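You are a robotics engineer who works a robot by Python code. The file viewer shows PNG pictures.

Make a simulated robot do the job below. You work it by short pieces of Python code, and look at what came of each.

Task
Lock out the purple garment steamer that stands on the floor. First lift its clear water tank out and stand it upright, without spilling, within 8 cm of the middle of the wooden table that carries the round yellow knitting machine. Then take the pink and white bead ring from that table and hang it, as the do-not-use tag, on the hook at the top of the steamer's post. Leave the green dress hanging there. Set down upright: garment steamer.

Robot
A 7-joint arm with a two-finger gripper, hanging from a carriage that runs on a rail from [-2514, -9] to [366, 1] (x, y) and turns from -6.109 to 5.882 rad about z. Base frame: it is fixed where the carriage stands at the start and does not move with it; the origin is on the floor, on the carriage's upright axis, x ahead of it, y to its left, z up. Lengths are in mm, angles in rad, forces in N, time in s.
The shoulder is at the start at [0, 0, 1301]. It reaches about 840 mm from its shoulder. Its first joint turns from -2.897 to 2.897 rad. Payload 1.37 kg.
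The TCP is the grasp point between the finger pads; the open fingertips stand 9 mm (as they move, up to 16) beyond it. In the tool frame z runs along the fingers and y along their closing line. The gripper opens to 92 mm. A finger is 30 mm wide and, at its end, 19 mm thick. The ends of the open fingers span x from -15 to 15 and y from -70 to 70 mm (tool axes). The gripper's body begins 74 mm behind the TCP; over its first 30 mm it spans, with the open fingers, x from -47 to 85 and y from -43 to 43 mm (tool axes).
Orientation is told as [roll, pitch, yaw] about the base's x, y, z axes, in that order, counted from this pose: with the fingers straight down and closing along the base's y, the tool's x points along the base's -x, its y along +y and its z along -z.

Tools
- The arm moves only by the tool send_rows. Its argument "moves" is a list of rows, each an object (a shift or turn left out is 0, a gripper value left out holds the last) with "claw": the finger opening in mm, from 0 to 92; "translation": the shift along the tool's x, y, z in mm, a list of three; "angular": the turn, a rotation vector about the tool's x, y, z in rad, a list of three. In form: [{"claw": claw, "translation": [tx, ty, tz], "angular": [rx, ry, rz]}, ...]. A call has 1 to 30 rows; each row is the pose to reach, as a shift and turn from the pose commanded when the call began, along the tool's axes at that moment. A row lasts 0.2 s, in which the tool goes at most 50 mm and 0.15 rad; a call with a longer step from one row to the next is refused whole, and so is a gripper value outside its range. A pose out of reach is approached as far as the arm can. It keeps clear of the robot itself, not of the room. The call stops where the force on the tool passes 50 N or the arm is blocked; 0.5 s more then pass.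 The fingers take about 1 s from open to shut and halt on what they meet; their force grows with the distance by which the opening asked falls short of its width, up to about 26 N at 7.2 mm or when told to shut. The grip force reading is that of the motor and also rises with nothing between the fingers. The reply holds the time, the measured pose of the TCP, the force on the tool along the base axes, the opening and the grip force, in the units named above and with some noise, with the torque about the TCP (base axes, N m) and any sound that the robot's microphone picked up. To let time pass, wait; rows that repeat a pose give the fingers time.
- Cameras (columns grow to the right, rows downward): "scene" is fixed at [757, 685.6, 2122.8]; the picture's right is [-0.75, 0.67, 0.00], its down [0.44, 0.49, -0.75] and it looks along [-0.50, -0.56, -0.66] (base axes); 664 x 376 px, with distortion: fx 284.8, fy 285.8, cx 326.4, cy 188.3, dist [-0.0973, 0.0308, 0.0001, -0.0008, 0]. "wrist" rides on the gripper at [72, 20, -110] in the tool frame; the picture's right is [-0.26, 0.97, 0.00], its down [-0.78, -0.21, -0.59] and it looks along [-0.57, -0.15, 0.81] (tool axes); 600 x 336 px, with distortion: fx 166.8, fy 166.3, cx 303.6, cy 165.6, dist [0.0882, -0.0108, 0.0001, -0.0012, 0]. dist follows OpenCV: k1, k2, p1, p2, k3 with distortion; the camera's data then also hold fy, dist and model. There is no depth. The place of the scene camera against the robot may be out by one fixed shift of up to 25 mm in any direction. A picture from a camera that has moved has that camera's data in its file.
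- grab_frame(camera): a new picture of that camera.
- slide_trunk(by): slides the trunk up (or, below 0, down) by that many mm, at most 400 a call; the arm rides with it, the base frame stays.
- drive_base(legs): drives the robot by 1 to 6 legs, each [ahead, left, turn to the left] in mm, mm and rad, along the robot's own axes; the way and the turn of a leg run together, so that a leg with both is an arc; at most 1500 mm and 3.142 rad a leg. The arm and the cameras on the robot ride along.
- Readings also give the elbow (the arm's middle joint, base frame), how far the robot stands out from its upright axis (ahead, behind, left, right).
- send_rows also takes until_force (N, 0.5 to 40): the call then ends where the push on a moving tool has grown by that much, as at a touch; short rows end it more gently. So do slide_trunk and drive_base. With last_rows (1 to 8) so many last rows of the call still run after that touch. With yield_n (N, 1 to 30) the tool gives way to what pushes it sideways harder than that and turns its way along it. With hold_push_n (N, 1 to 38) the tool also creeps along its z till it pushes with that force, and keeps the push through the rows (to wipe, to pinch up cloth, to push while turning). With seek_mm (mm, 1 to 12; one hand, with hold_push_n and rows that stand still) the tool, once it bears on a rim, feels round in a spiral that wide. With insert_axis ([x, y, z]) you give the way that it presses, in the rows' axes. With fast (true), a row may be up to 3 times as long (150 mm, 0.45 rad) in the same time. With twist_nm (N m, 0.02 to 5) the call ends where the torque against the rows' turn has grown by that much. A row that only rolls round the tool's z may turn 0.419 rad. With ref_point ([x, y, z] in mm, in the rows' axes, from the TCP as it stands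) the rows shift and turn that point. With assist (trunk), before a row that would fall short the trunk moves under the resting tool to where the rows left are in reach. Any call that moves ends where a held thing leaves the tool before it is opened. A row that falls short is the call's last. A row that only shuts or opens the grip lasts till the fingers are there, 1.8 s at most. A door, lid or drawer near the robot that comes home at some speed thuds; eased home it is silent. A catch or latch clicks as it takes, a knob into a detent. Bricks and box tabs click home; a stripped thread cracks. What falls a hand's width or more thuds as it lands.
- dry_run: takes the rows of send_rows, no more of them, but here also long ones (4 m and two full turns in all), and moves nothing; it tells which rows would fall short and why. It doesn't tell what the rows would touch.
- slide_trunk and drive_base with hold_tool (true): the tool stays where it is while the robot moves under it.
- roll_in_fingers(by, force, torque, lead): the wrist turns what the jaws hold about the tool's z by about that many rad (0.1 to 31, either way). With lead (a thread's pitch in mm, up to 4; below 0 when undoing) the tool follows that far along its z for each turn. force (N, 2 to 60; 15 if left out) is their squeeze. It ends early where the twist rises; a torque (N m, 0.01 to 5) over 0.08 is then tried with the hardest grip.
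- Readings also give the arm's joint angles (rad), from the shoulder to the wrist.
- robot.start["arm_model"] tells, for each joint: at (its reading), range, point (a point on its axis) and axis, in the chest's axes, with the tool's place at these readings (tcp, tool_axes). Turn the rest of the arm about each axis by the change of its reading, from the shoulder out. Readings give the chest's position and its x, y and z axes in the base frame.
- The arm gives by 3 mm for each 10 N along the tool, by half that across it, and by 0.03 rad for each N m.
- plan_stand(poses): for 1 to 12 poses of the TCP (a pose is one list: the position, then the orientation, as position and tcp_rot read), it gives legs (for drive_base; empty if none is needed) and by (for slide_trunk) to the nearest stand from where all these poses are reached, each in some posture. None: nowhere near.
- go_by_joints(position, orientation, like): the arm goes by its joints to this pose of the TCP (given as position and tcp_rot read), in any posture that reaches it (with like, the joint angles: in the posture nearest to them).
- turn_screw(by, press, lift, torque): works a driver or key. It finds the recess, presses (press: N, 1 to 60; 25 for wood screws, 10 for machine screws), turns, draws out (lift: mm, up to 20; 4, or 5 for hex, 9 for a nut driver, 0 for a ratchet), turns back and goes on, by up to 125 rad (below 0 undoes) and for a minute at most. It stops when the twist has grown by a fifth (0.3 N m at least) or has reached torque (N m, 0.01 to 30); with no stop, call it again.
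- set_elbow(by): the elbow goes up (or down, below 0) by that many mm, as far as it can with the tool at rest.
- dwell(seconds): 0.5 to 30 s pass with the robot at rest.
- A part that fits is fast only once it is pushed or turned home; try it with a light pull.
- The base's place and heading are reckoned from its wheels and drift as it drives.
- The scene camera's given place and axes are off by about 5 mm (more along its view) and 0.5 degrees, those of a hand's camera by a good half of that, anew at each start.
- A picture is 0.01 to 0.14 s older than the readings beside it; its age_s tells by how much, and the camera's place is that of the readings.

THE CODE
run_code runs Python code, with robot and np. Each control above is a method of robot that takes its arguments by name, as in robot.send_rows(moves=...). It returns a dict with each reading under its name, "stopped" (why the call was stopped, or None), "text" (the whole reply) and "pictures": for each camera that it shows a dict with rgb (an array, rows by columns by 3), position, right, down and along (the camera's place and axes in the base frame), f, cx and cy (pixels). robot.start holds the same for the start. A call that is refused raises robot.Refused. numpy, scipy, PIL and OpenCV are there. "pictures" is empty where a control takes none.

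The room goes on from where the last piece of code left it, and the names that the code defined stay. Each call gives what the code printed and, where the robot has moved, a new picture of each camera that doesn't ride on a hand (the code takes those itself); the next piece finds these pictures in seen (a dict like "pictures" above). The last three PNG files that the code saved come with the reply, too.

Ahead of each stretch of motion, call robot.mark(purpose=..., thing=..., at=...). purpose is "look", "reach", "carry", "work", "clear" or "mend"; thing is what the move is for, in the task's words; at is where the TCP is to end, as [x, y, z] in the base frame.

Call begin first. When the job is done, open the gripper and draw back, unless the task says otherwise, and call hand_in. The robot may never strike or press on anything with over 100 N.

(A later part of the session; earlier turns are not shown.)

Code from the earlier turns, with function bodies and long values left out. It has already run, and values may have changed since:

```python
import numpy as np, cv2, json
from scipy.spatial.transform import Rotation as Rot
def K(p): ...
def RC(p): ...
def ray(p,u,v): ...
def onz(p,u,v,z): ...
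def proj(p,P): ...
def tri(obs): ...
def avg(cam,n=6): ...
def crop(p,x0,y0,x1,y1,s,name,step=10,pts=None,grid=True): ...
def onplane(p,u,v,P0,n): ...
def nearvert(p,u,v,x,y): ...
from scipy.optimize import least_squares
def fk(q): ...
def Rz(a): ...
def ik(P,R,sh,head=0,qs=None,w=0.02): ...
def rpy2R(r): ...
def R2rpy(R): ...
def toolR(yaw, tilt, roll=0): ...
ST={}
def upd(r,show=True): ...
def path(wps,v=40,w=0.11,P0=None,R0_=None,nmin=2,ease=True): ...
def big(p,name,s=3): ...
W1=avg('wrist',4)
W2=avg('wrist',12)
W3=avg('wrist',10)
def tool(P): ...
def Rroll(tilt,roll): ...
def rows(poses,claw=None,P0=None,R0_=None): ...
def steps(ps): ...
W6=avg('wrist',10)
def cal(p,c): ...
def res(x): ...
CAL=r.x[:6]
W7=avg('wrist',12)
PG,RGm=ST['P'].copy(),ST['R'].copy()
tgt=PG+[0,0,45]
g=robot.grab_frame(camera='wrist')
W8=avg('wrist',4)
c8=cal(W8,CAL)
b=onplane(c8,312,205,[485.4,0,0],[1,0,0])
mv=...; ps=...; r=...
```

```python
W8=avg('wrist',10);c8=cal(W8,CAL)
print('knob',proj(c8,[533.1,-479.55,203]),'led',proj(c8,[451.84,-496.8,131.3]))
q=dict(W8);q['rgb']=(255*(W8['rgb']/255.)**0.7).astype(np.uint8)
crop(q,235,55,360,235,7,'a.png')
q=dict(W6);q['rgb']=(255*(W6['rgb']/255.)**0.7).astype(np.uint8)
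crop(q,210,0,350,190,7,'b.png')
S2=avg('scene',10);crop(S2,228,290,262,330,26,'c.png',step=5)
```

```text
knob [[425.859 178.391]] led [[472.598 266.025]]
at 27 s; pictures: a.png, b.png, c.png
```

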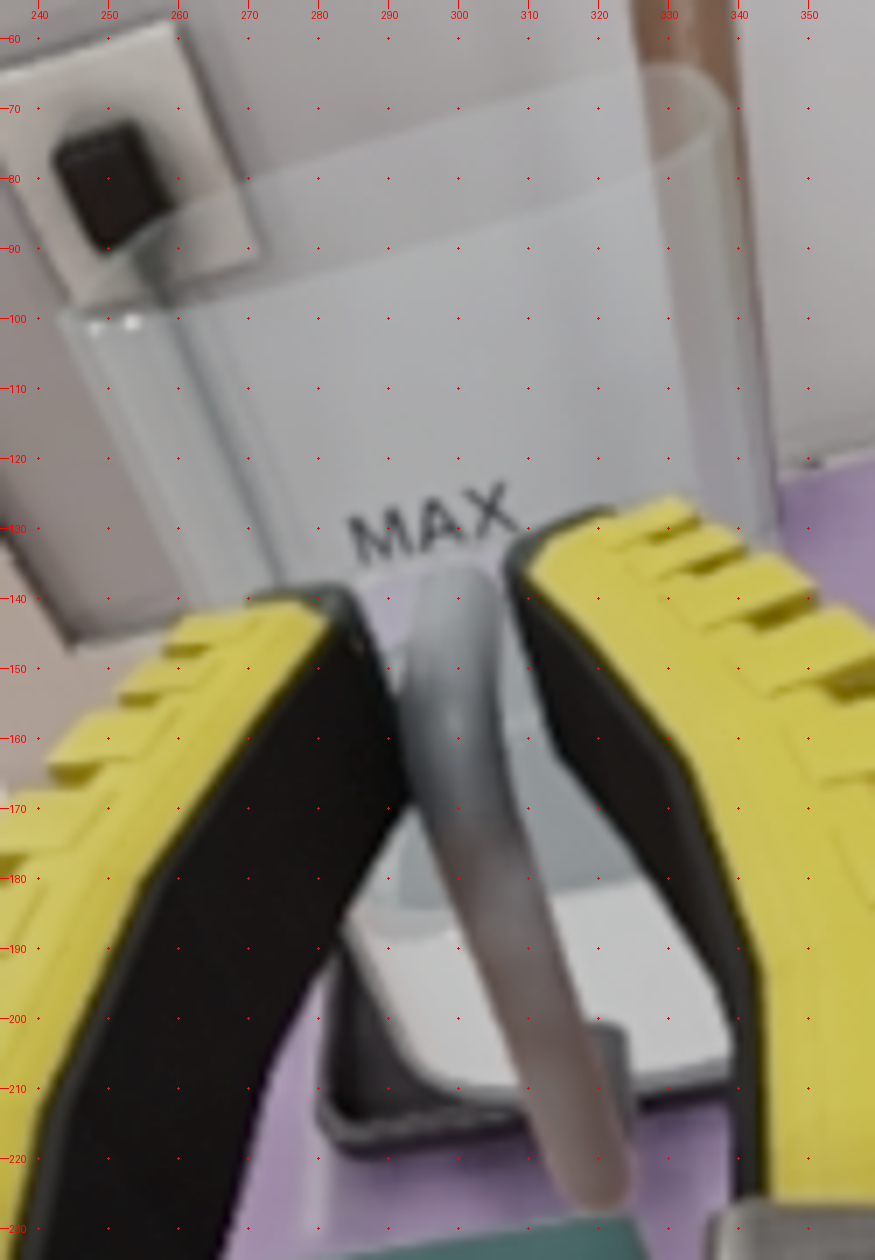

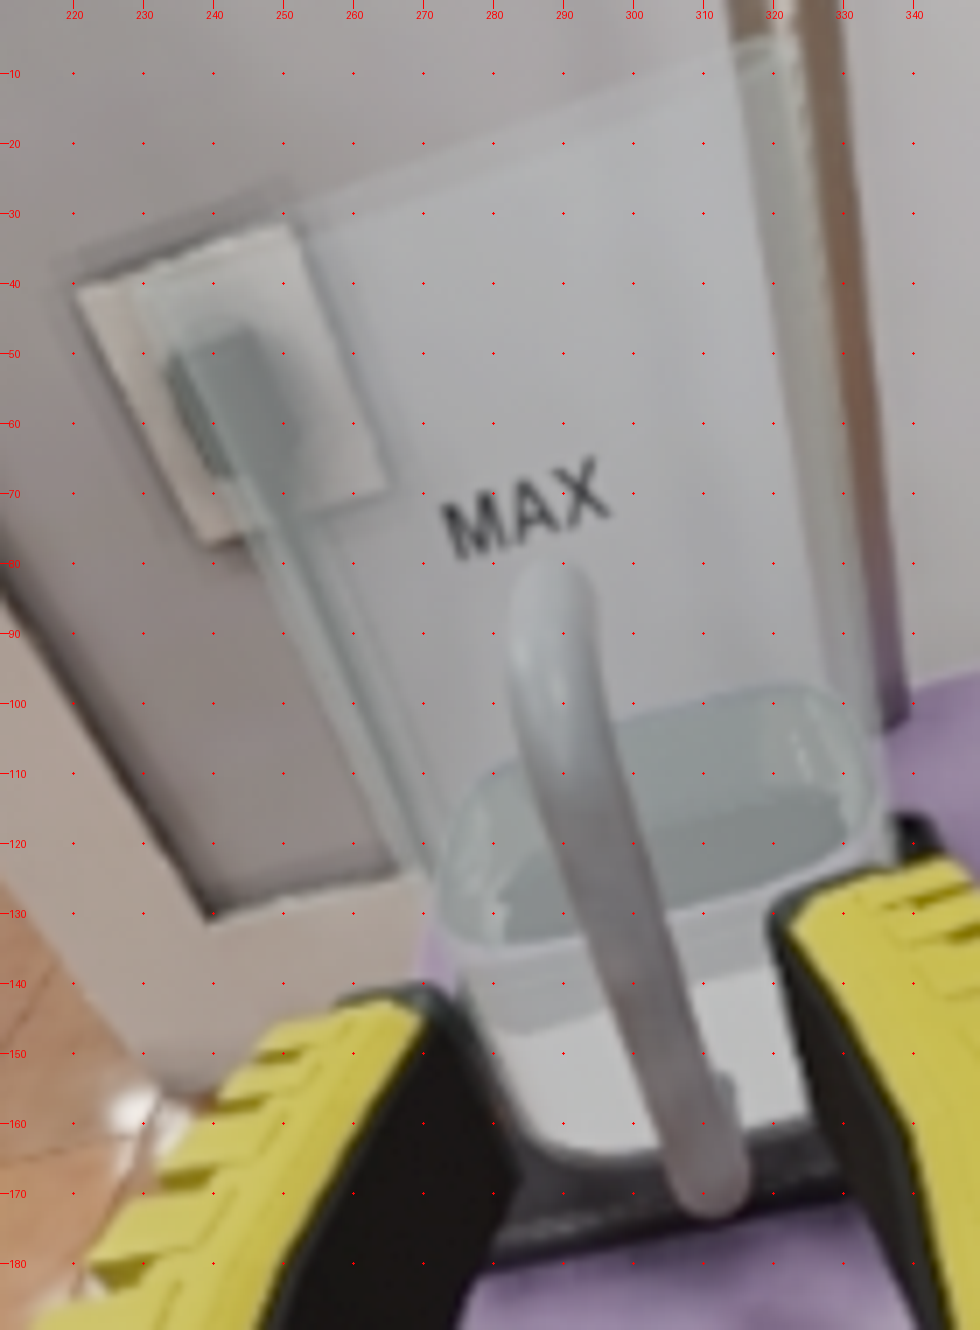

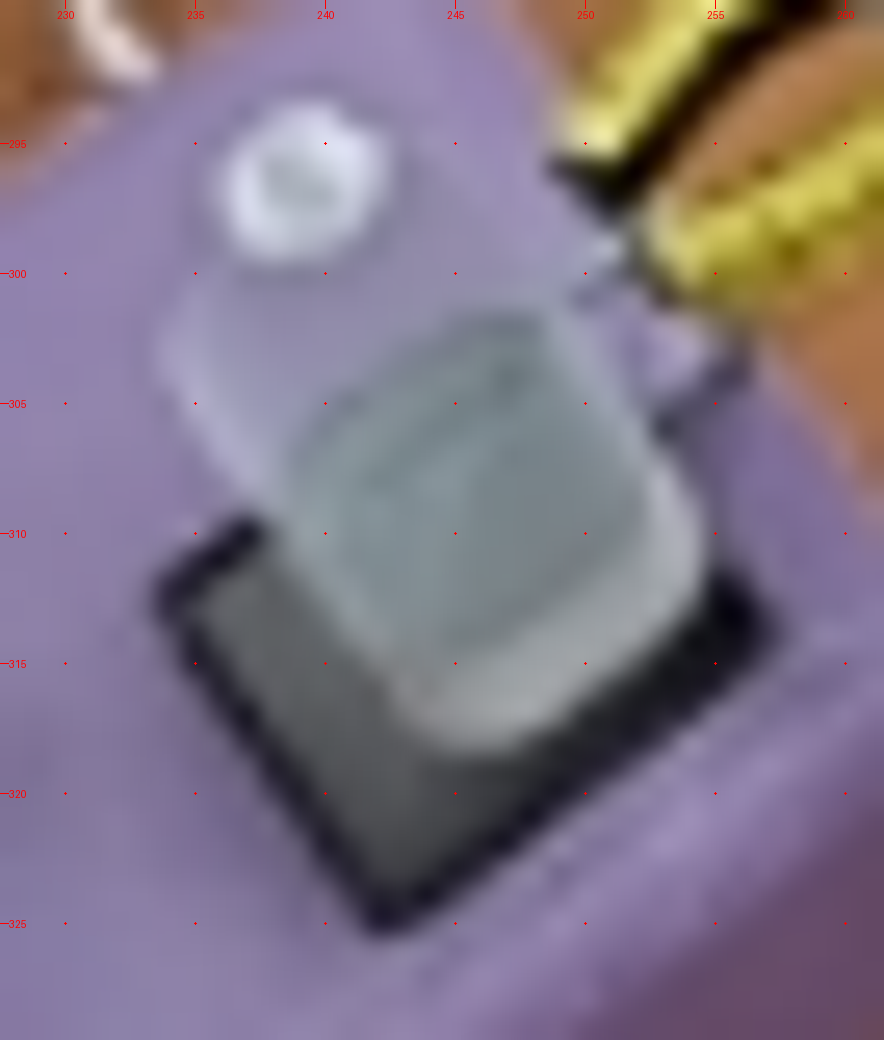

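```python
c6=cal(W6,CAL);c7=cal(W7,CAL)
print('W7 knob',proj(c7,[533.1,-479.55,203]),'led',proj(c7,[451.84,-496.8,131.3]),'max',proj(c7,[518.3,-338.2,323.8]))
# reference features of the tank in its first pose
print('rim near',onplane(c6,285,23.5,[518,0,0],[1,0,0]),'bottom',onplane(c6,300,164.3,[519,0,0],[1,0,0]),'hb',onplane(c6,311.5,173.2,[485.4,0,0],[1,0,0]))
zr=onplane(c6,285,23.5,[518,0,0],[1,0,0])[2];zb=onplane(c6,300,164.3,[519,0,0],[1,0,0])[2]
print('rim far',onz(cal(W2,CAL),334,216.8,zr),onz(c6,285,18.5,zr))
Mtl=onplane(c6,273,71.8,[518,0,0],[1,0,0]);Xbr=onplane(c6,296.5,73.5,[518,0,0],[1,0,0]);print(Mtl,Xbr)
hb=onplane(c6,311,167,[487,0,0],[1,0,0])
C0=np.array([563,-338,202.])
def T(x,P): return Rot.from_rotvec(x[:3]).apply(np.array(P,float)-C0)+C0+x[3:6]
def linedist(c,u,v,A,B):
    o,d=ray(c,u,v);n=np.cross(d,B-A);n/=np.linalg.norm(n);return n@(A-o)
def fit(c,pts,lines,x0=np.zeros(6)):
    def res(x):
        out=[(proj(c,T(x,P))[0]-uv)/0.7 for P,uv in pts]
        for A,B,uv,r_ in lines: out.append([(abs(linedist(c,*uv,T(x,A),T(x,B)))-r_ if r_ else linedist(c,*uv,T(x,A),T(x,B)))/0.8])
        out.append(x[:3]/[0.02,0.3,0.15])
        return np.concatenate(out)
    r=least_squares(res,x0,x_scale=[.01]*3+[1]*3);return r.x,r.fun.round(1)
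BA,BB=[485.4,-338.4,230],[485.4,-338.4,300]
pts=[([518.3,-338.2,323.8],(296.5,129.3)),([517.6,-345.9,323.8],(304.7,127.2)),(Mtl,(284.5,128.8)),(Xbr,(308.7,130.3)),(hb,(319.3,222.3))]
lines=[(BA,BB,(300,180),5.5),(BA,BB,(311.3,180),5.5),(BA,BB,(307,200),5.5),(BA,BB,(318,200),5.5),
([518,-360,zr],[518,-320,zr],(280,93),0),([518,-360,zr],[518,-320,zr],(310,85),0),
([607,-360,zr],[607,-320,zr],(290,74),0),([607,-360,zr],[607,-320,zr],(310,68.3),0),
([519,-360,zb],[519,-320,zb],(306,210),0),([519,-360,zb],[519,-320,zb],(332,206.5),0)]
x,f=fit(c8,pts,lines,np.array([0,.08,0,-10,3,4]));print(x,f)
for P in (BA,[485.4,-338.4,282],BB,[518,-338,202],[607,-338,202]): print(T(x,P))
TX=x
```

```text
W7 knob [[437.996 152.915]] led [[493.998 252.731]] max [[285.971  85.662]]
rim near [ 518.   -349.36  353.95] bottom [ 519.    -319.932  209.98 ] hb [ 485.4   -336.886  221.687]
rim far [ 610.63  -343.625  353.95 ] [ 586.936 -346.423  353.95 ]
[ 518.    -328.058  326.949] [ 518.    -348.149  320.151]
[  0.01    0.092  -0.012 -20.123  -0.134   7.932] [ 0.  -0.7  0.4 -0.1 -0.1 -0.7 -0.4 -0.2  0.4 -1.6 -1.4 -1.1 -1.2 -0.4
 -1.4 -1.2  0.3  0.6 -1.4 -0.6  0.5  0.3 -0.1]
[ 468.162 -337.911  244.912]
[ 472.916 -338.445  296.692]
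[ 474.561 -338.629  314.616]
[ 498.069 -337.606  214.051]
[ 586.689 -338.65   205.905]
at 27 s; pictures: none, as the robot has not moved
```

```python
G=np.array([469.0,-338.2,295.5])
ps=path([(G,ST['R'])],v=10);mv=[{'claw':30}]+rows(ps,claw=30)
last=dict(mv[-1]);last['claw']=0
robot.mark(purpose='mend',thing='clear water tank',at=list(G))
r=upd(robot.send_rows(moves=mv+[last,last]))
W9=avg('wrist',6);big(W9,'a.png')
q=dict(W9);q['rgb']=(255*(W9['rgb']/255.)**0.55).astype(np.uint8)
crop(q,250,65,345,215,8,'b.png')
```

```text
time_s: 29.5
position: [469.4, -340.0, 297.3]
tcp_rot: [0.044, 1.467, -3.098]
contact_force: [-0.9, -0.3, 0.8]
mean force: [-1.3, -0.04, -0.3]
wrist_torque: [0.02, -0.04, 0.0]
opening: 0.0
gripper_force: 25.9
joint angles: [1.424, 0.206, 0.384, 0.415, 1.564, -1.389, 1.009]
elbow: [220.0, -142.9, 555.8]
joints allow a turn about the tool's z of: [2.094, -4.189]
trunk travel left (down, up): [-15.0, 645.0]
robot x, y, heading: [198.4, 2.3, -0.001]
stands out: [305.0, 94.0, 128.0, 416.0]
chest position: [197.0, 0.8, 818.7]
chest axes: [[1.0, 0.0017, -0.0002], [-0.0017, 1.0, 0.0], [0.0002, 0.0, 1.0]]
at 30 s; pictures: scene, a.png, b.png
```

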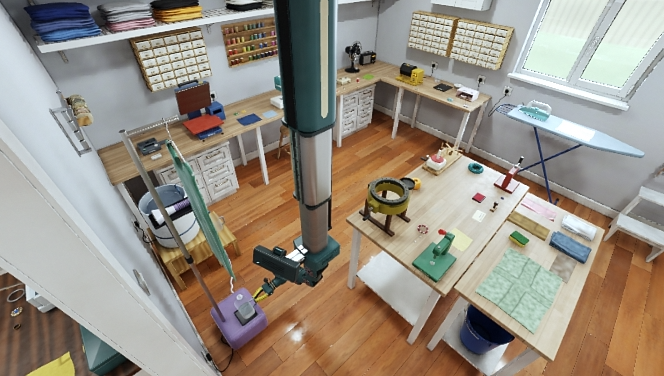

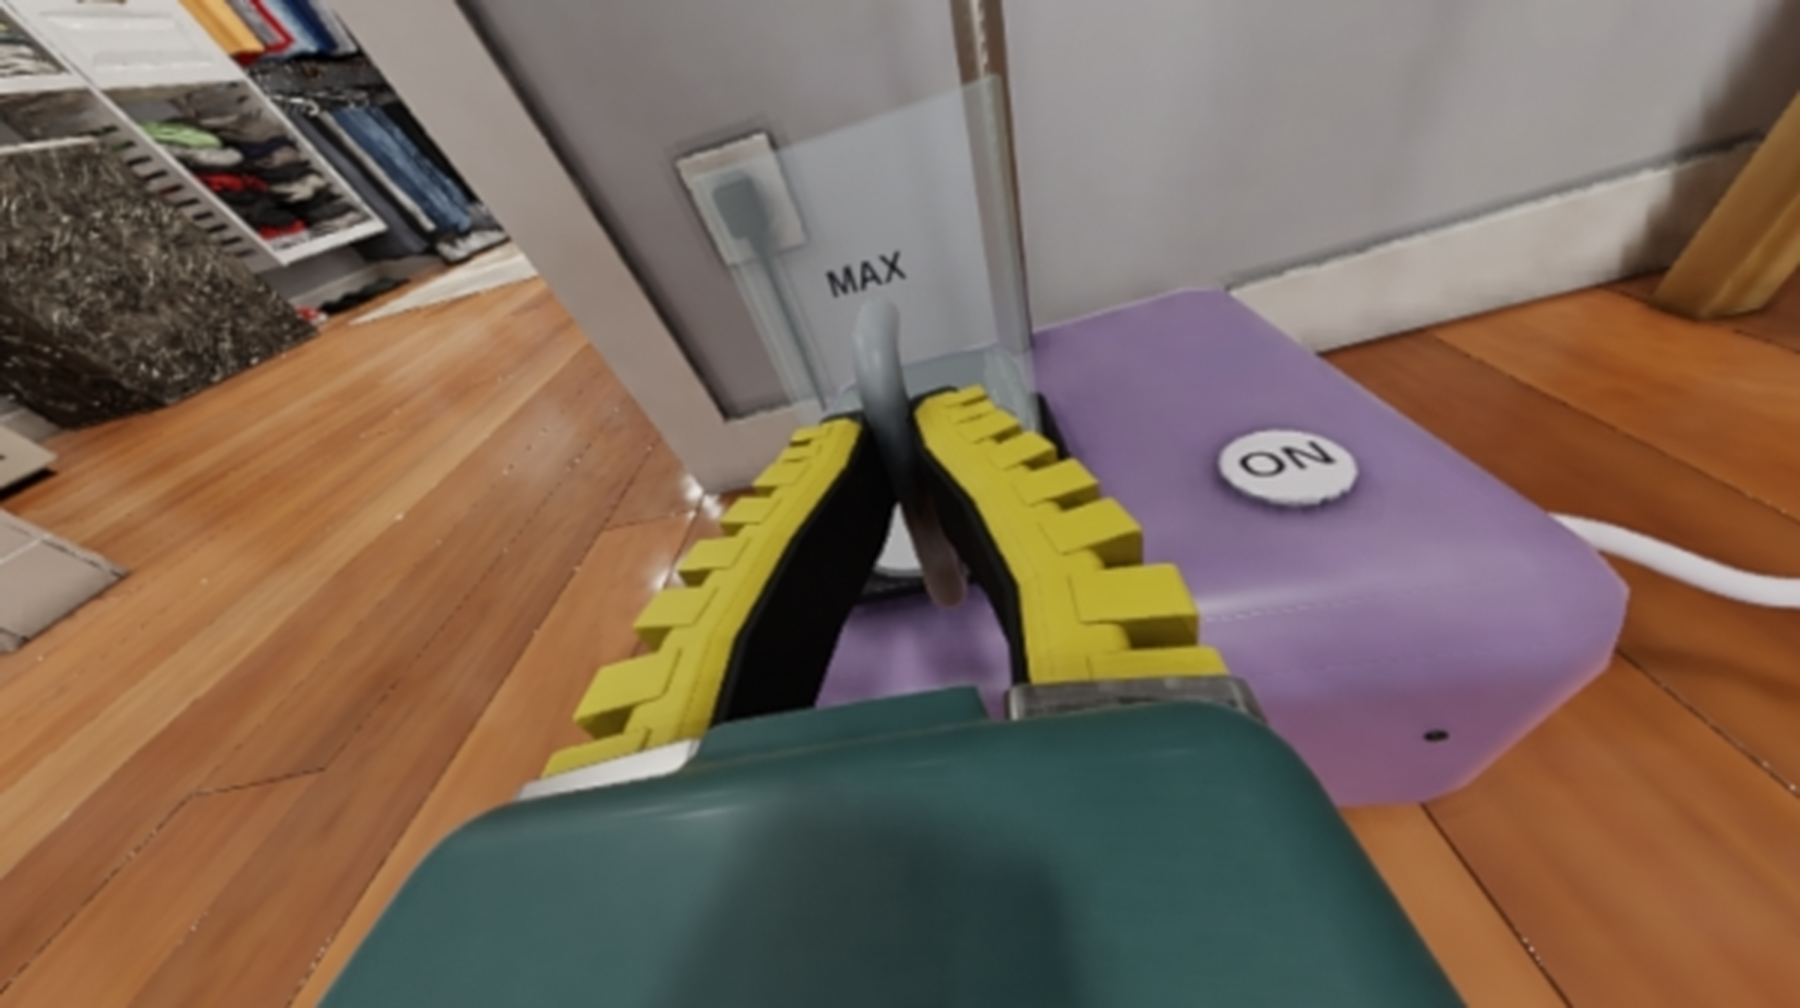

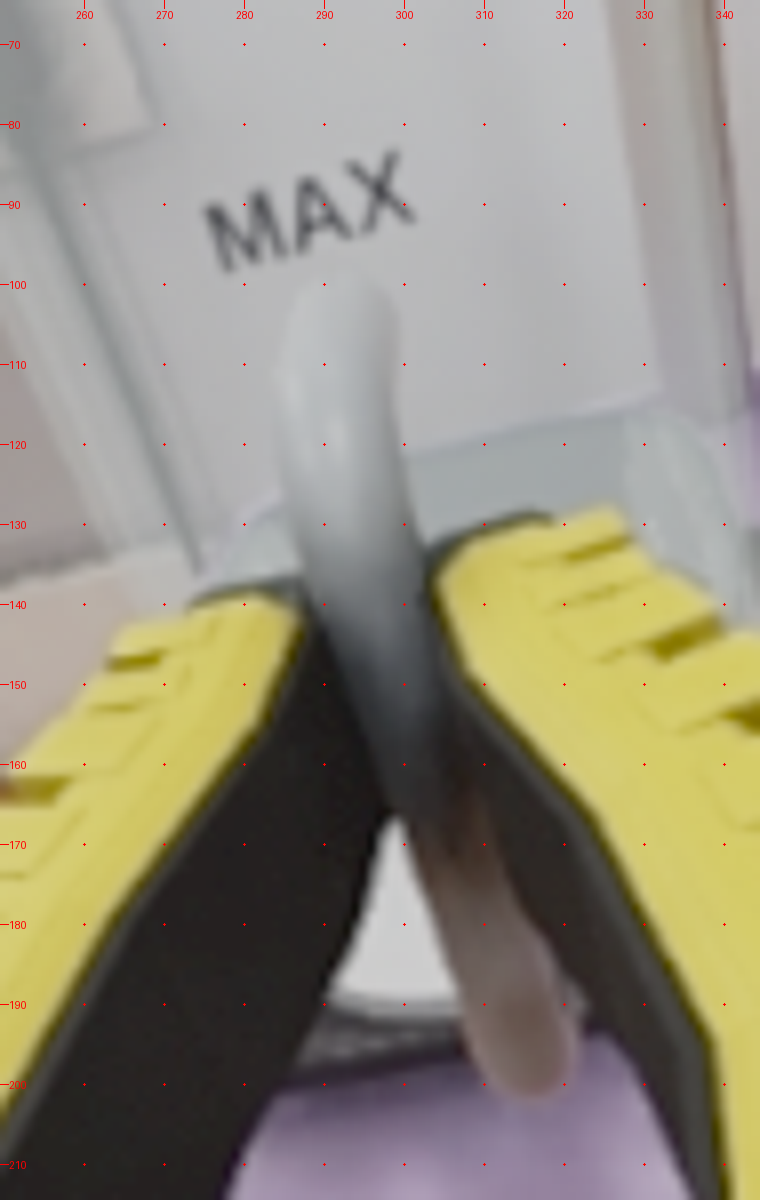

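```python
tgt=ST['P']+[0,0,18]
ps=path([(tgt,Rroll(89,np.pi))],v=4,w=0.03);mv=rows(ps,claw=0)
print(robot.dry_run(moves=mv)['text'])
robot.mark(purpose='carry',thing='clear water tank',at=list(tgt))
r=upd(robot.send_rows(moves=mv))
W10=avg('wrist',6);big(W10,'a.png')
q=dict(W10);q['rgb']=(255*(W10['rgb']/255.)**0.55).astype(np.uint8)
crop(q,250,65,345,215,8,'b.png')
```

```text
every row is in reach
time_s: 31.2
position: [468.2, -338.3, 313.9]
tcp_rot: [-0.098, 1.55, 3.046]
contact_force: [1.4, -0.5, -2.3]
wrist_torque: [0.04, 0.07, 0.0]
opening: 0.0
gripper_force: 25.1
joint angles: [1.442, 0.218, 0.368, 0.419, 1.623, -1.449, 1.004]
elbow: [215.4, -146.6, 558.0]
joints allow a turn about the tool's z of: [2.094, -4.189]
trunk travel left (down, up): [-15.0, 645.0]
robot x, y, heading: [198.4, 2.3, -0.001]
stands out: [305.0, 94.0, 128.0, 416.0]
chest position: [197.3, 1.0, 818.7]
chest axes: [[1.0, 0.0017, 0.0], [-0.0017, 1.0, 0.0001], [0.0, -0.0001, 1.0]]
at 31 s; pictures: scene, a.png, b.png
```

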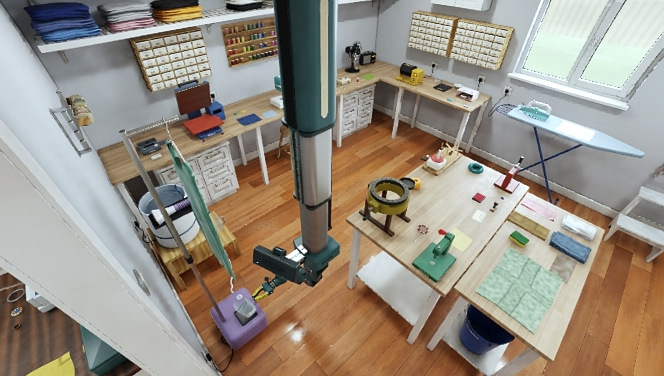

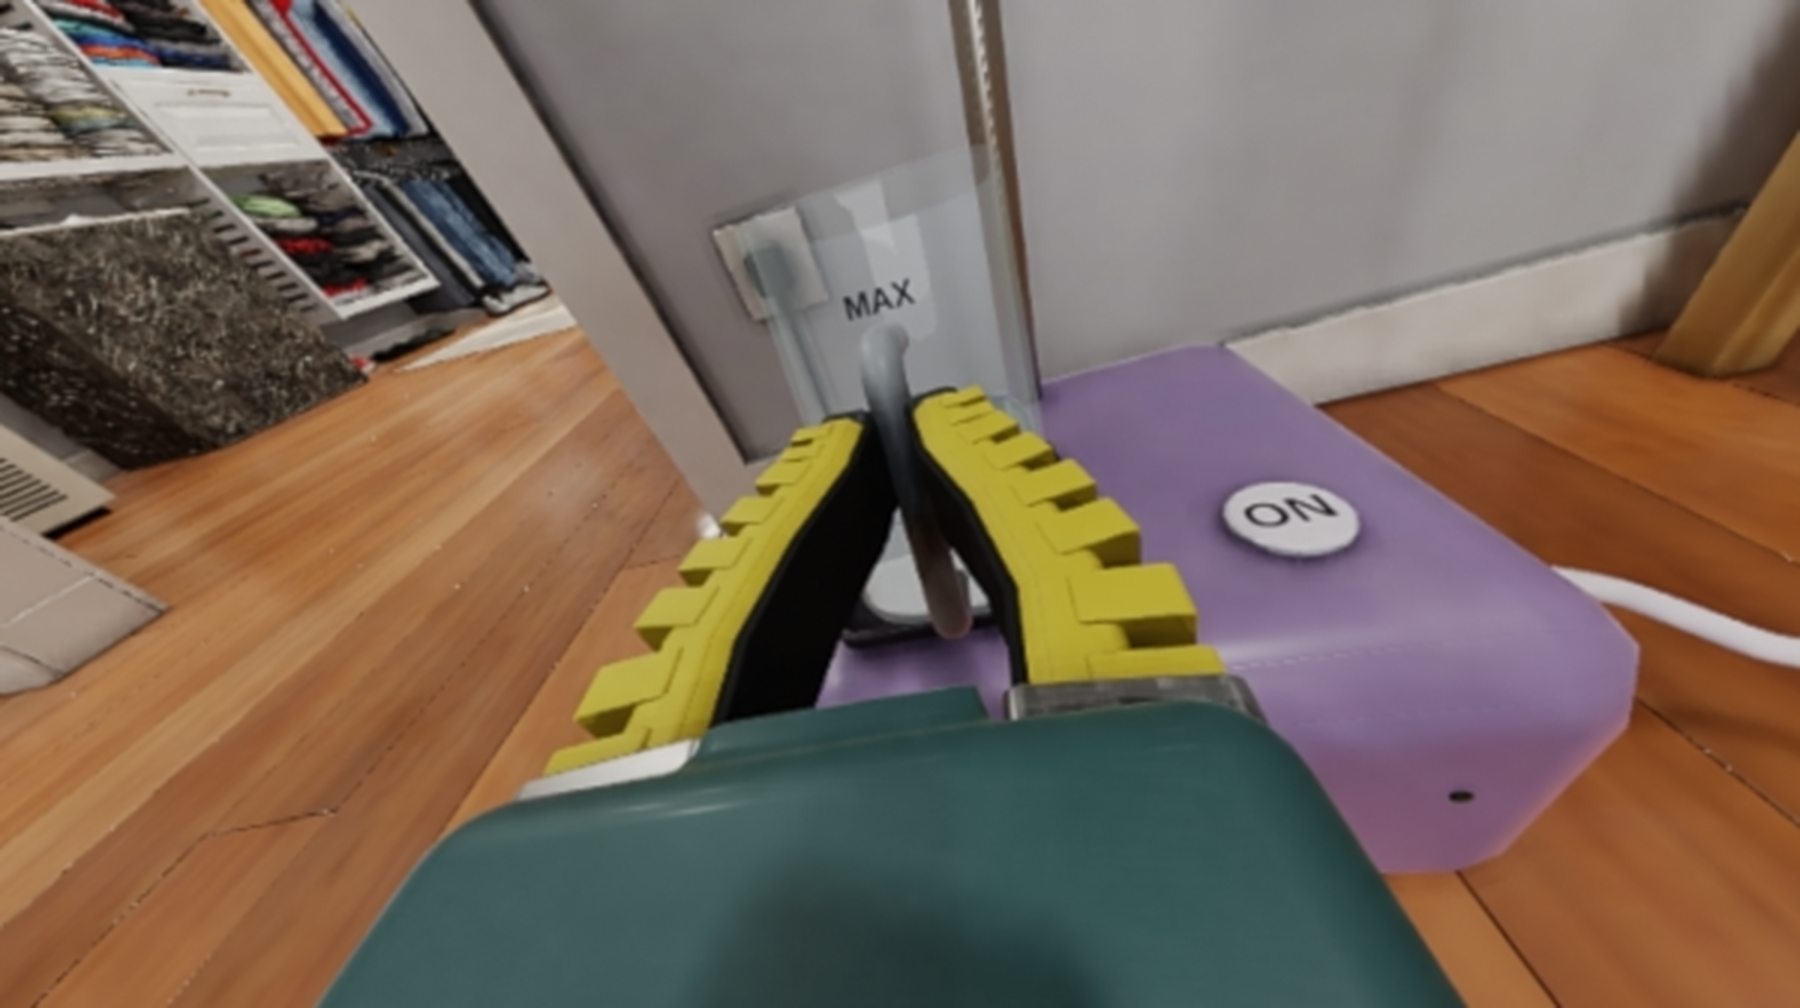

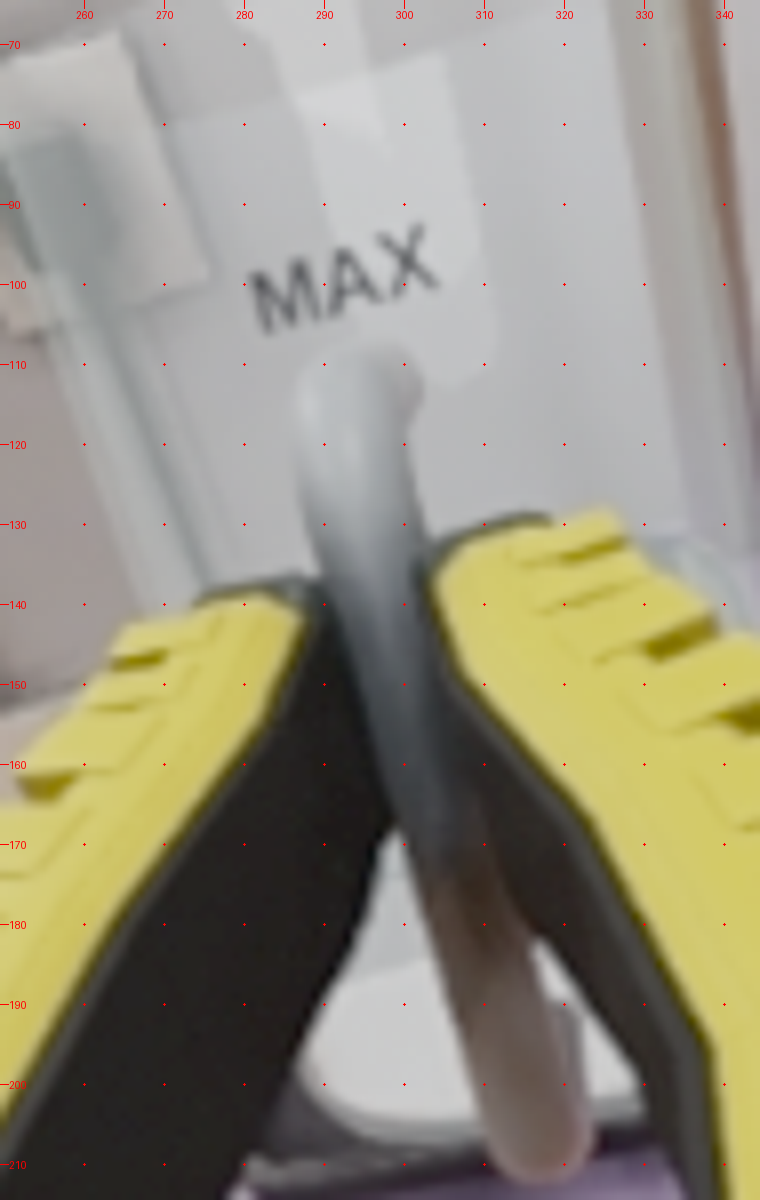

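```python
W10=avg('wrist',8);c10=cal(W10,CAL)
crop(W10,230,40,360,220,7,'a.png')
Xp=ST['R'][:,0]
print('left',[tool(onplane(c10,u,v,ST['P']+15*Xp,Xp)) for u,v in [(289,141),(283,156),(263.5,181),(246,213)]])
print('right',[tool(onplane(c10,u,v,ST['P']+15*Xp,Xp)) for u,v in [(302.5,137),(306,150),(322,167),(337.5,195)]])
pts=[([518.3,-338.2,323.8],(292.5,99.5)),([517.6,-345.9,323.8],(300.7,97)),(Mtl,(281,99)),(Xbr,(304,100.3)),(hb,(316.5,205.5))]
lines=[(BA,BB,(304,180),5.5),(BA,BB,(316,180),5.5),(BA,BB,(309,200),5.5),
([518,-360,zr],[518,-320,zr],(280,77.5),0),([518,-360,zr],[518,-320,zr],(300,72),0),
([607,-360,zr],[607,-320,zr],(280,61),0),([607,-360,zr],[607,-320,zr],(300,55.5),0),
([519,-360,zb],[519,-320,zb],(304,206),0),([519,-360,zb],[519,-320,zb],(328,204.5),0)]
x,f=fit(c10,pts,lines,np.array([0,.2,0,-20,3,10]));print(x,f);TX=x
for P in (BA,[485.4,-338.4,282],BB,[518,-338,202],[607,-338,202]): print(T(x,P))
# tank width: silhouette rays of the first pose
for c,uv in [(c6,(218,37)),(c6,(323,5)),(c6,(272,135)),(c6,(336,115)),(cal(W3,CAL),(270.5,95)),(cal(W3,CAL),(329,80))]:
    print(onplane(c,*uv,[536,0,0],[1,0,0]))
```

```text
left [array([15.   , -3.976,  4.377]), array([ 15.   ,  -6.662, -15.781]), array([ 15.   , -15.839, -38.343]), array([ 15.   , -19.878, -59.468])]
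right [array([15.   ,  6.712,  5.536]), array([ 15.   ,   9.263, -14.928]), array([ 15.   ,  18.051, -36.971]), array([ 15.   ,  22.856, -59.026])]
[  0.029   0.112   0.025 -28.139   0.999  18.861] [ 0.8  3.8  1.9  4.2 -1.1  3.2  2.4  5.   1.7  4.2 -1.2 -0.3 -0.2 13.5
 13.6 -3.4 -2.9  3.4  7.2  1.5  0.4  0.2]
[ 460.929 -340.249  257.322]
[ 466.771 -341.705  308.972]
[ 468.794 -342.209  326.851]
[ 490.158 -338.198  225.884]
[ 578.57  -335.831  215.949]
[ 536.    -289.452  358.852]
[ 536.    -381.056  355.048]
[ 536.    -295.199  255.851]
[ 536.    -380.138  260.266]
[ 536.    -380.351  210.081]
[ 536.    -294.171  214.195]
at 31 s; pictures: a.png
```

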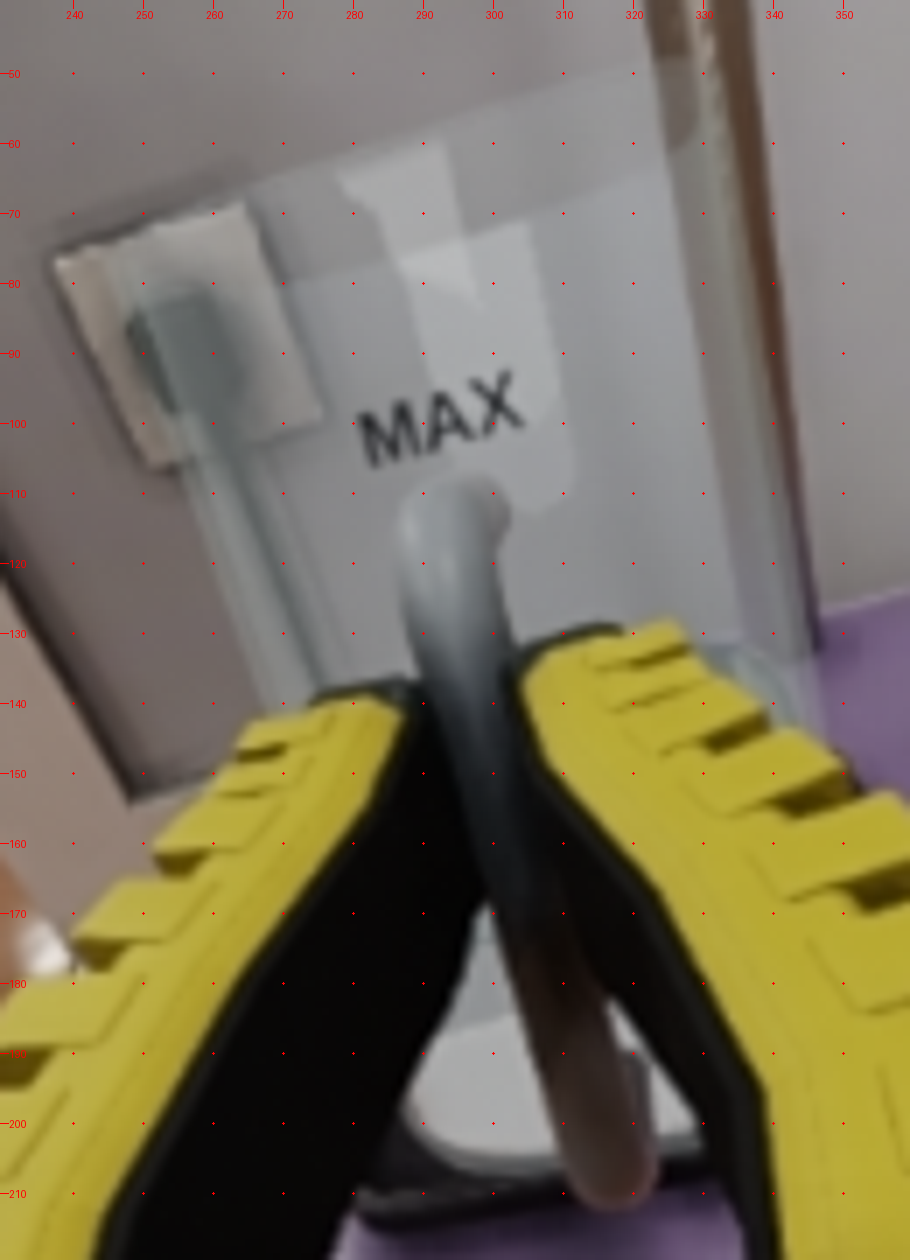

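```python
lines=[(BA,BB,(304,180),5.5),(BA,BB,(316,180),5.5),(BA,BB,(309,200),5.5),
([607,-360,zr],[607,-320,zr],(280,77.7),0),([607,-360,zr],[607,-320,zr],(300,72.5),0),
([518,-360,zr],[518,-320,zr],(280,61.5),0),([518,-360,zr],[518,-320,zr],(300,55.3),0),
([519,-360,zb],[519,-320,zb],(304,206),0),([519,-360,zb],[519,-320,zb],(328,204.5),0)]
x,f=fit(c10,pts,lines,np.array([0,.25,0,-30,3,10]));print(x,f);TX=x
for P in (BA,[485.4,-338.4,282],BB,[518,-338,202],[607,-338,202]): print(T(x,P))
S3=avg('scene',10);crop(S3,228,290,262,330,26,'c.png',step=5)
```

```text
[  0.008   0.272   0.018 -37.446  -0.864  14.707] [ 0.2  0.1  0.4  0.3 -0.4 -0.2  0.7  0.8  0.6  0.6 -1.2 -0.2 -0.4 -1.1
  0.2  0.8  1.  -1.1  2.8  0.4  0.9  0.1]
[ 458.348 -340.861  264.513]
[ 472.321 -341.163  314.599]
[ 477.158 -341.268  331.937]
[ 482.215 -339.696  228.792]
[ 567.93  -338.051  204.891]
at 31 s; pictures: c.png
```

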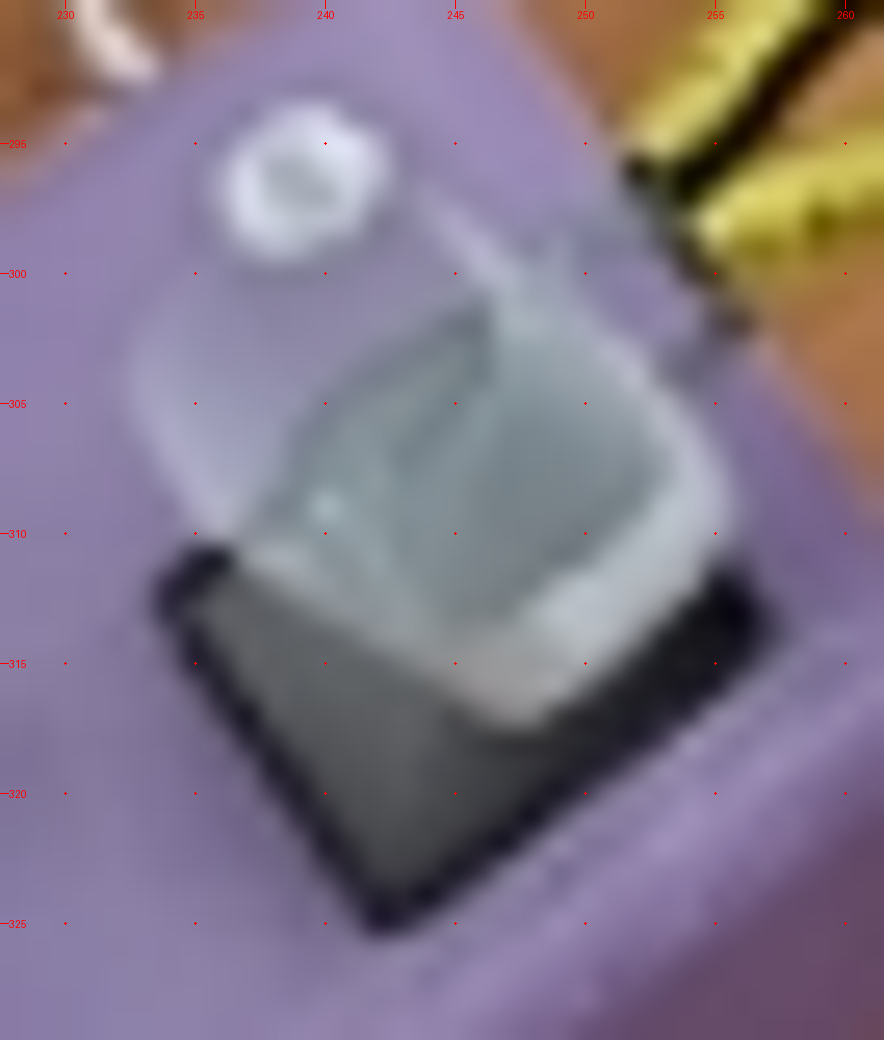

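```python
ps=path([([484.5,-338,298],Rroll(85,np.pi)),([485.5,-338,284],Rroll(84,np.pi))],v=5,w=0.03)
mv=rows(ps,claw=0);print(len(mv),robot.dry_run(moves=mv)['text'])
robot.mark(purpose='mend',thing='clear water tank',at=[485.5,-338,284])
r=upd(robot.send_rows(moves=mv,until_force=14))
if not r['stopped']:
    r=upd(robot.send_rows(moves=[{'claw':30}]))
W11=avg('wrist',6);big(W11,'a.png')
crop(W11,210,0,360,210,6,'b.png')
```

```text
9 every row is in reach
time_s: 33.3
position: [486.3, -340.0, 286.2]
tcp_rot: [0.014, 1.466, -3.127]
contact_force: [-1.3, 0.9, 3.8]
wrist_torque: [0.04, -0.04, 0.07]
opening: 0.0
gripper_force: 23.8
joint angles: [1.382, 0.393, 0.138, 0.403, 1.599, -1.356, 0.941]
elbow: [230.7, -166.3, 558.4]
joints allow a turn about the tool's z of: [2.094, -4.014]
trunk travel left (down, up): [-15.0, 645.0]
robot x, y, heading: [198.4, 2.3, -0.001]
stands out: [306.0, 94.0, 128.0, 423.0]
chest position: [197.1, 0.6, 818.8]
chest axes: [[1.0, 0.0017, -0.0001], [-0.0017, 1.0, -0.0001], [0.0001, 0.0001, 1.0]]
time_s: 34.4
position: [486.2, -340.0, 286.3]
tcp_rot: [0.005, 1.463, -3.137]
contact_force: [-0.7, -0.4, -0.6]
mean force: [0.09, 0.05, -0.03]
wrist_torque: [-0.02, -0.01, 0.02]
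opening: 31.1
gripper_force: 2.6
joint angles: [1.382, 0.375, 0.164, 0.4, 1.595, -1.354, 0.948]
elbow: [228.3, -163.8, 560.1]
joints allow a turn about the tool's z of: [2.094, -4.014]
trunk travel left (down, up): [-18.0, 642.0]
robot x, y, heading: [198.4, 2.3, -0.001]
stands out: [307.0, 94.0, 128.0, 422.0]
chest position: [197.3, 0.8, 818.7]
chest axes: [[1.0, 0.0017, 0.0], [-0.0017, 1.0, 0.0], [0.0, 0.0, 1.0]]
at 34 s; pictures: scene, a.png, b.png
```

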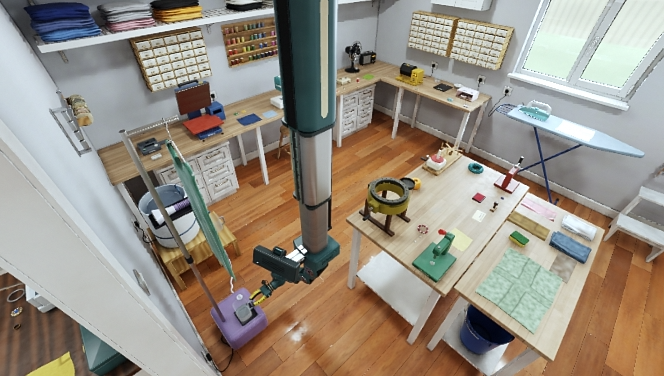

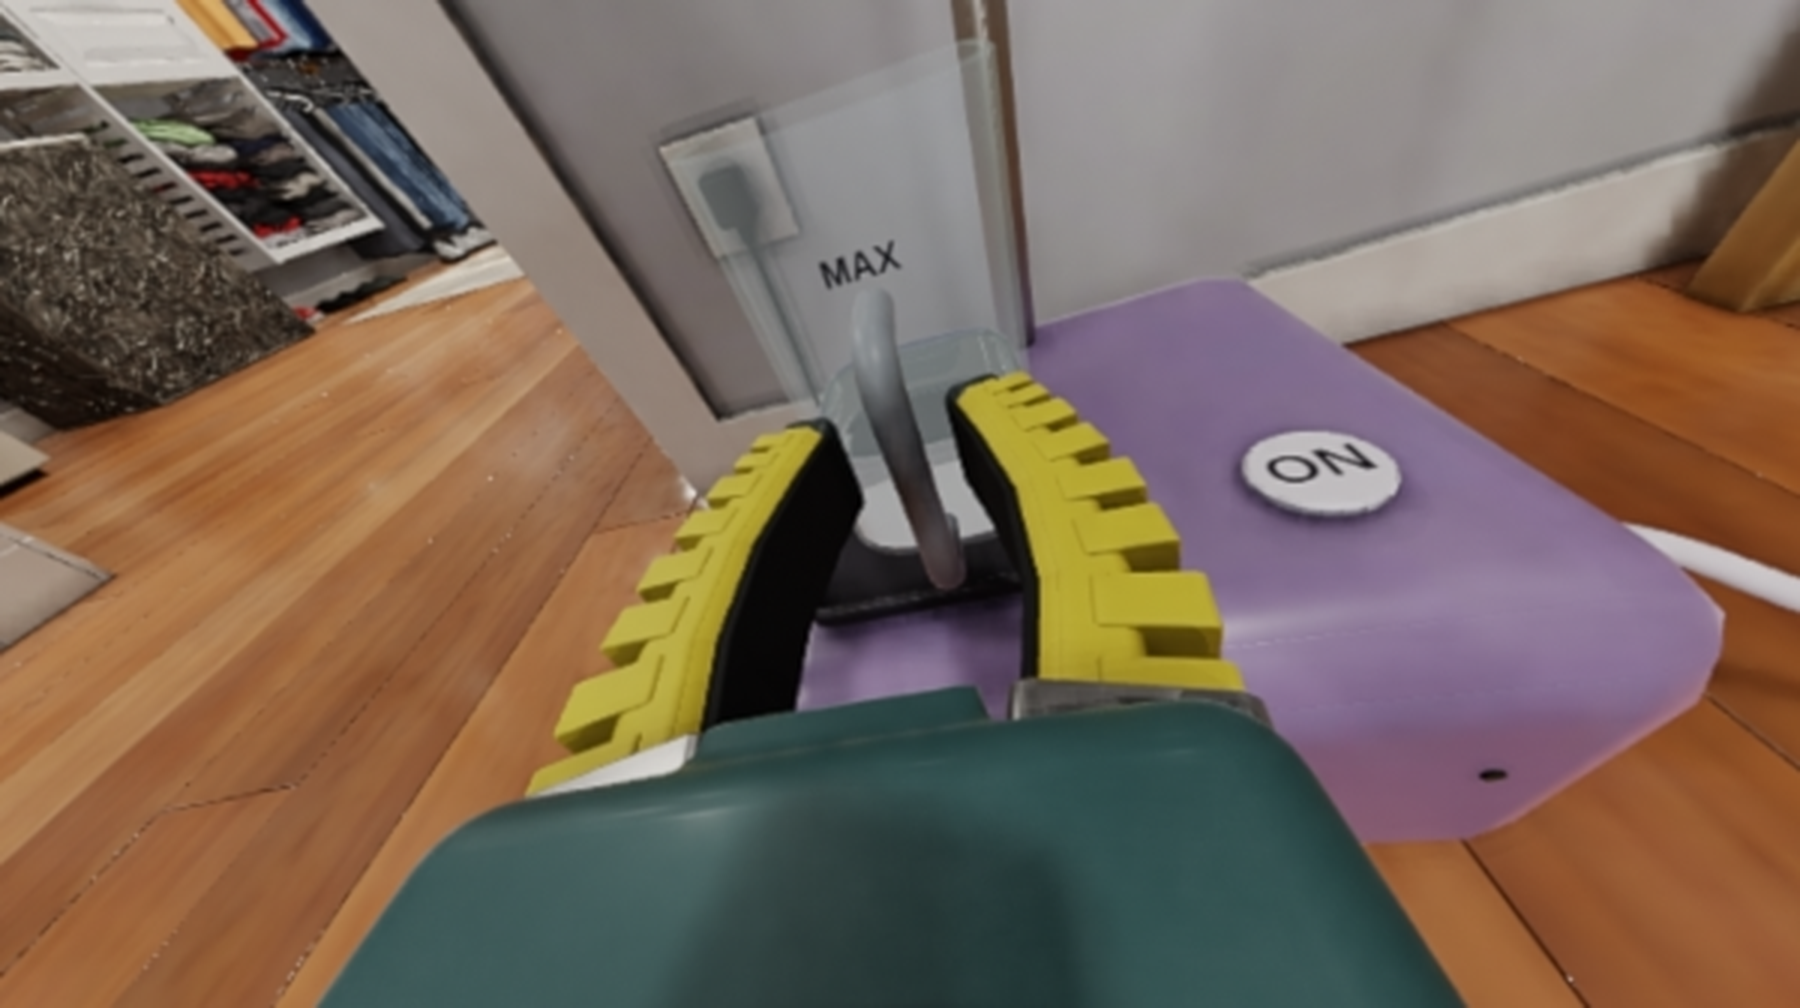

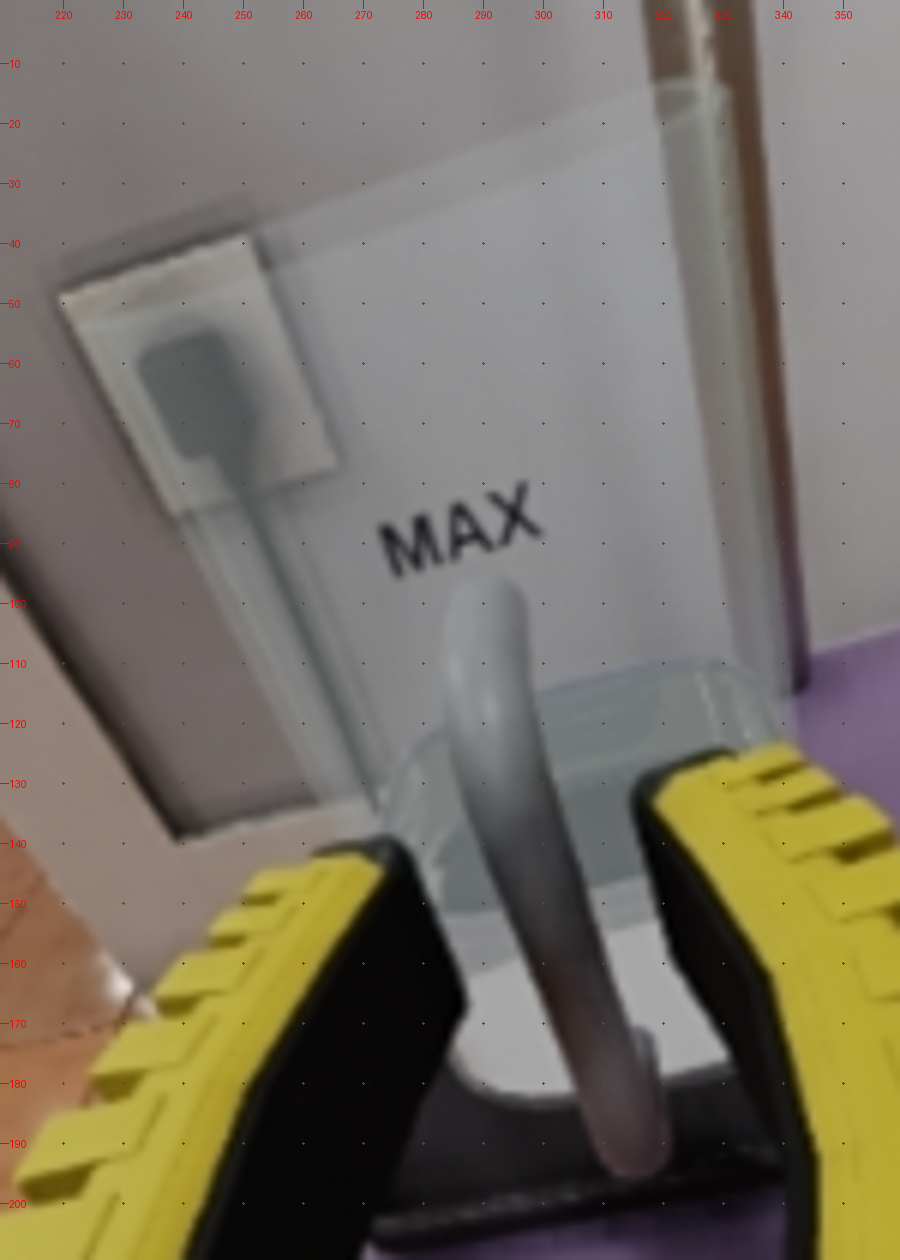

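```python
c11=cal(W11,CAL)
pts=[([518.3,-338.2,323.8],(286,88)),([517.6,-345.9,323.8],(295.5,85.5)),(Mtl,(272.8,87.3)),(Xbr,(299.7,89.3)),(hb,(314,189.5))]
lines=[(BA,BB,(295,150),5.5),(BA,BB,(308,150),5.5),(BA,BB,(306,180),5.5),
([518,-360,zr],[518,-320,zr],(270,40.5),0),([518,-360,zr],[518,-320,zr],(300,28.5),0),
([607,-360,zr],[607,-320,zr],(270,31.5),0),([607,-360,zr],[607,-320,zr],(300,21),0),
([519,-360,zb],[519,-320,zb],(300,183),0),([519,-360,zb],[519,-320,zb],(326,178.3),0)]
x,f=fit(c11,pts,lines);print(x,f);TX=x
print('centre',T(x,[563.5,-338,354]),'side wall',T(x,[563.5,-294,310]))
c1=cal(W1,CAL)
for X in (550,570,590): print([onplane(c1,u,v,[X,0,0],[1,0,0]).round() for u,v in [(252,202),(290,199),(320,187),(353,182)]])
def Rlean(tilt,lean,roll=np.pi,yaw=0): return Rz(yaw)@Rot.from_rotvec([-np.radians(lean),0,0]).as_matrix()@toolR(0,np.radians(tilt),roll)
RG2=Rlean(0,18);print(RG2)
for P in ([568,-292,388],[568,-292,315],[568,-292,350]):
    q,e,pp=ik(P,RG2,[198,0,818],qs=ST['r']['joint angles']);print(q,e,pp[[2,3,4,5]].round())
```

```text
[ 0.01  -0.004  0.03   9.737  0.418  2.637] [ 0.4 -0.3  0.1 -0.3 -0.   0.  -0.3 -0.2  1.1  0.1 -1.  -0.2 -0.9 -0.
 -0.9 -0.1  0.1 -0.6  0.9  0.5 -0.   0.2]
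centre [ 572.621 -339.114  356.63 ] side wall [ 571.5   -294.688  313.075]
[array([ 550., -557.,  789.]), array([ 550., -445.,  806.]), array([ 550., -364.,  783.]), array([ 550., -279.,  788.])]
[array([ 570., -572.,  769.]), array([ 570., -453.,  786.]), array([ 570., -366.,  762.]), array([ 570., -276.,  767.])]
[array([ 590., -587.,  748.]), array([ 590., -461.,  767.]), array([ 590., -369.,  741.]), array([ 590., -273.,  746.])]
[[ 1.     0.     0.   ]
 [ 0.    -0.951 -0.309]
 [-0.     0.309 -0.951]]
[ 0.408  0.1    0.56   1.105 -0.288 -1.634  2.696] 0.0007882542403449691 [[ 212.   -6.  663.]
 [ 326.  -55.  561.]
 [ 416.  -94.  545.]
 [ 568. -223.  600.]]
[ 0.408  0.15   0.424  0.972 -0.291 -1.424  2.759] 0.000869445160198222 [[ 219.   -9.  664.]
 [ 324.  -55.  552.]
 [ 409.  -91.  515.]
 [ 568. -223.  527.]]
[ 0.408  0.118  0.493  1.043 -0.288 -1.528  2.728] 0.0008261449347522147 [[ 215.   -7.  663.]
 [ 323.  -54.  556.]
 [ 411.  -92.  528.]
 [ 568. -223.  562.]]
at 34 s; pictures: none, as the robot has not moved
```

```python
wps=[([486,-339,345],Rlean(66,1)),([510,-324,394],Rlean(36,9)),([567,-292.5,394],RG2)]
ps=path(wps,v=22,w=0.125);print(steps(ps))
fp=np.array([[a,b,c] for a in np.linspace(-15,15,5) for b in (-42,-30,-18,18,30,42) for c in (16,0,-20,-40,-70)])
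def boxd(P,lo,hi): return np.linalg.norm(np.maximum(0,np.maximum(np.array(lo)-P,P-np.array(hi))),axis=1).min()
print([round(boxd(fp@R.T+P,[524,-384,200],[618,-293,357])) for P,R in ps])
mv=rows(ps,claw=np.minimum(40,np.linspace(31,60,len(ps))))
d=robot.dry_run(moves=mv);print(d['text'])
if 'every row' in d['text']:
    robot.mark(purpose='reach',thing='clear water tank',at=[567,-292.5,315])
    upd(robot.send_rows(moves=mv))
    W12=avg('wrist',8);big(W12,'a.png');print(W12['position'])
    crop(W12,220,90,400,250,6,'b.png')
```

```text
(14, np.float64(20.711455214884097), 0.12274841556310111)
[20, 19, 18, 16, 17, 19, 20, 18, 15, 12, 14, 15, 19, 21]
every row is in reach
time_s: 37.6
position: [566.0, -293.3, 391.7]
tcp_rot: [0.316, 0.006, 3.138]
contact_force: [0.1, 0.0, 0.4]
wrist_torque: [0.01, 0.0, 0.03]
opening: 41.3
gripper_force: 2.3
joint angles: [0.415, -0.129, 1.295, 0.372, -0.288, -1.41, 2.759]
elbow: [322.5, -54.1, 632.9]
joints allow a turn about the tool's z of: [0.175, -5.76]
trunk travel left (down, up): [-18.0, 642.0]
robot x, y, heading: [198.4, 2.3, -0.001]
stands out: [467.0, 97.0, 128.0, 335.0]
chest position: [198.2, 0.9, 816.4]
chest axes: [[1.0, 0.0017, -0.0002], [-0.0017, 1.0, 0.0], [0.0002, 0.0, 1.0]]
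[ 636.3 -277.8  503.8]
at 38 s; pictures: scene, a.png, b.png
```

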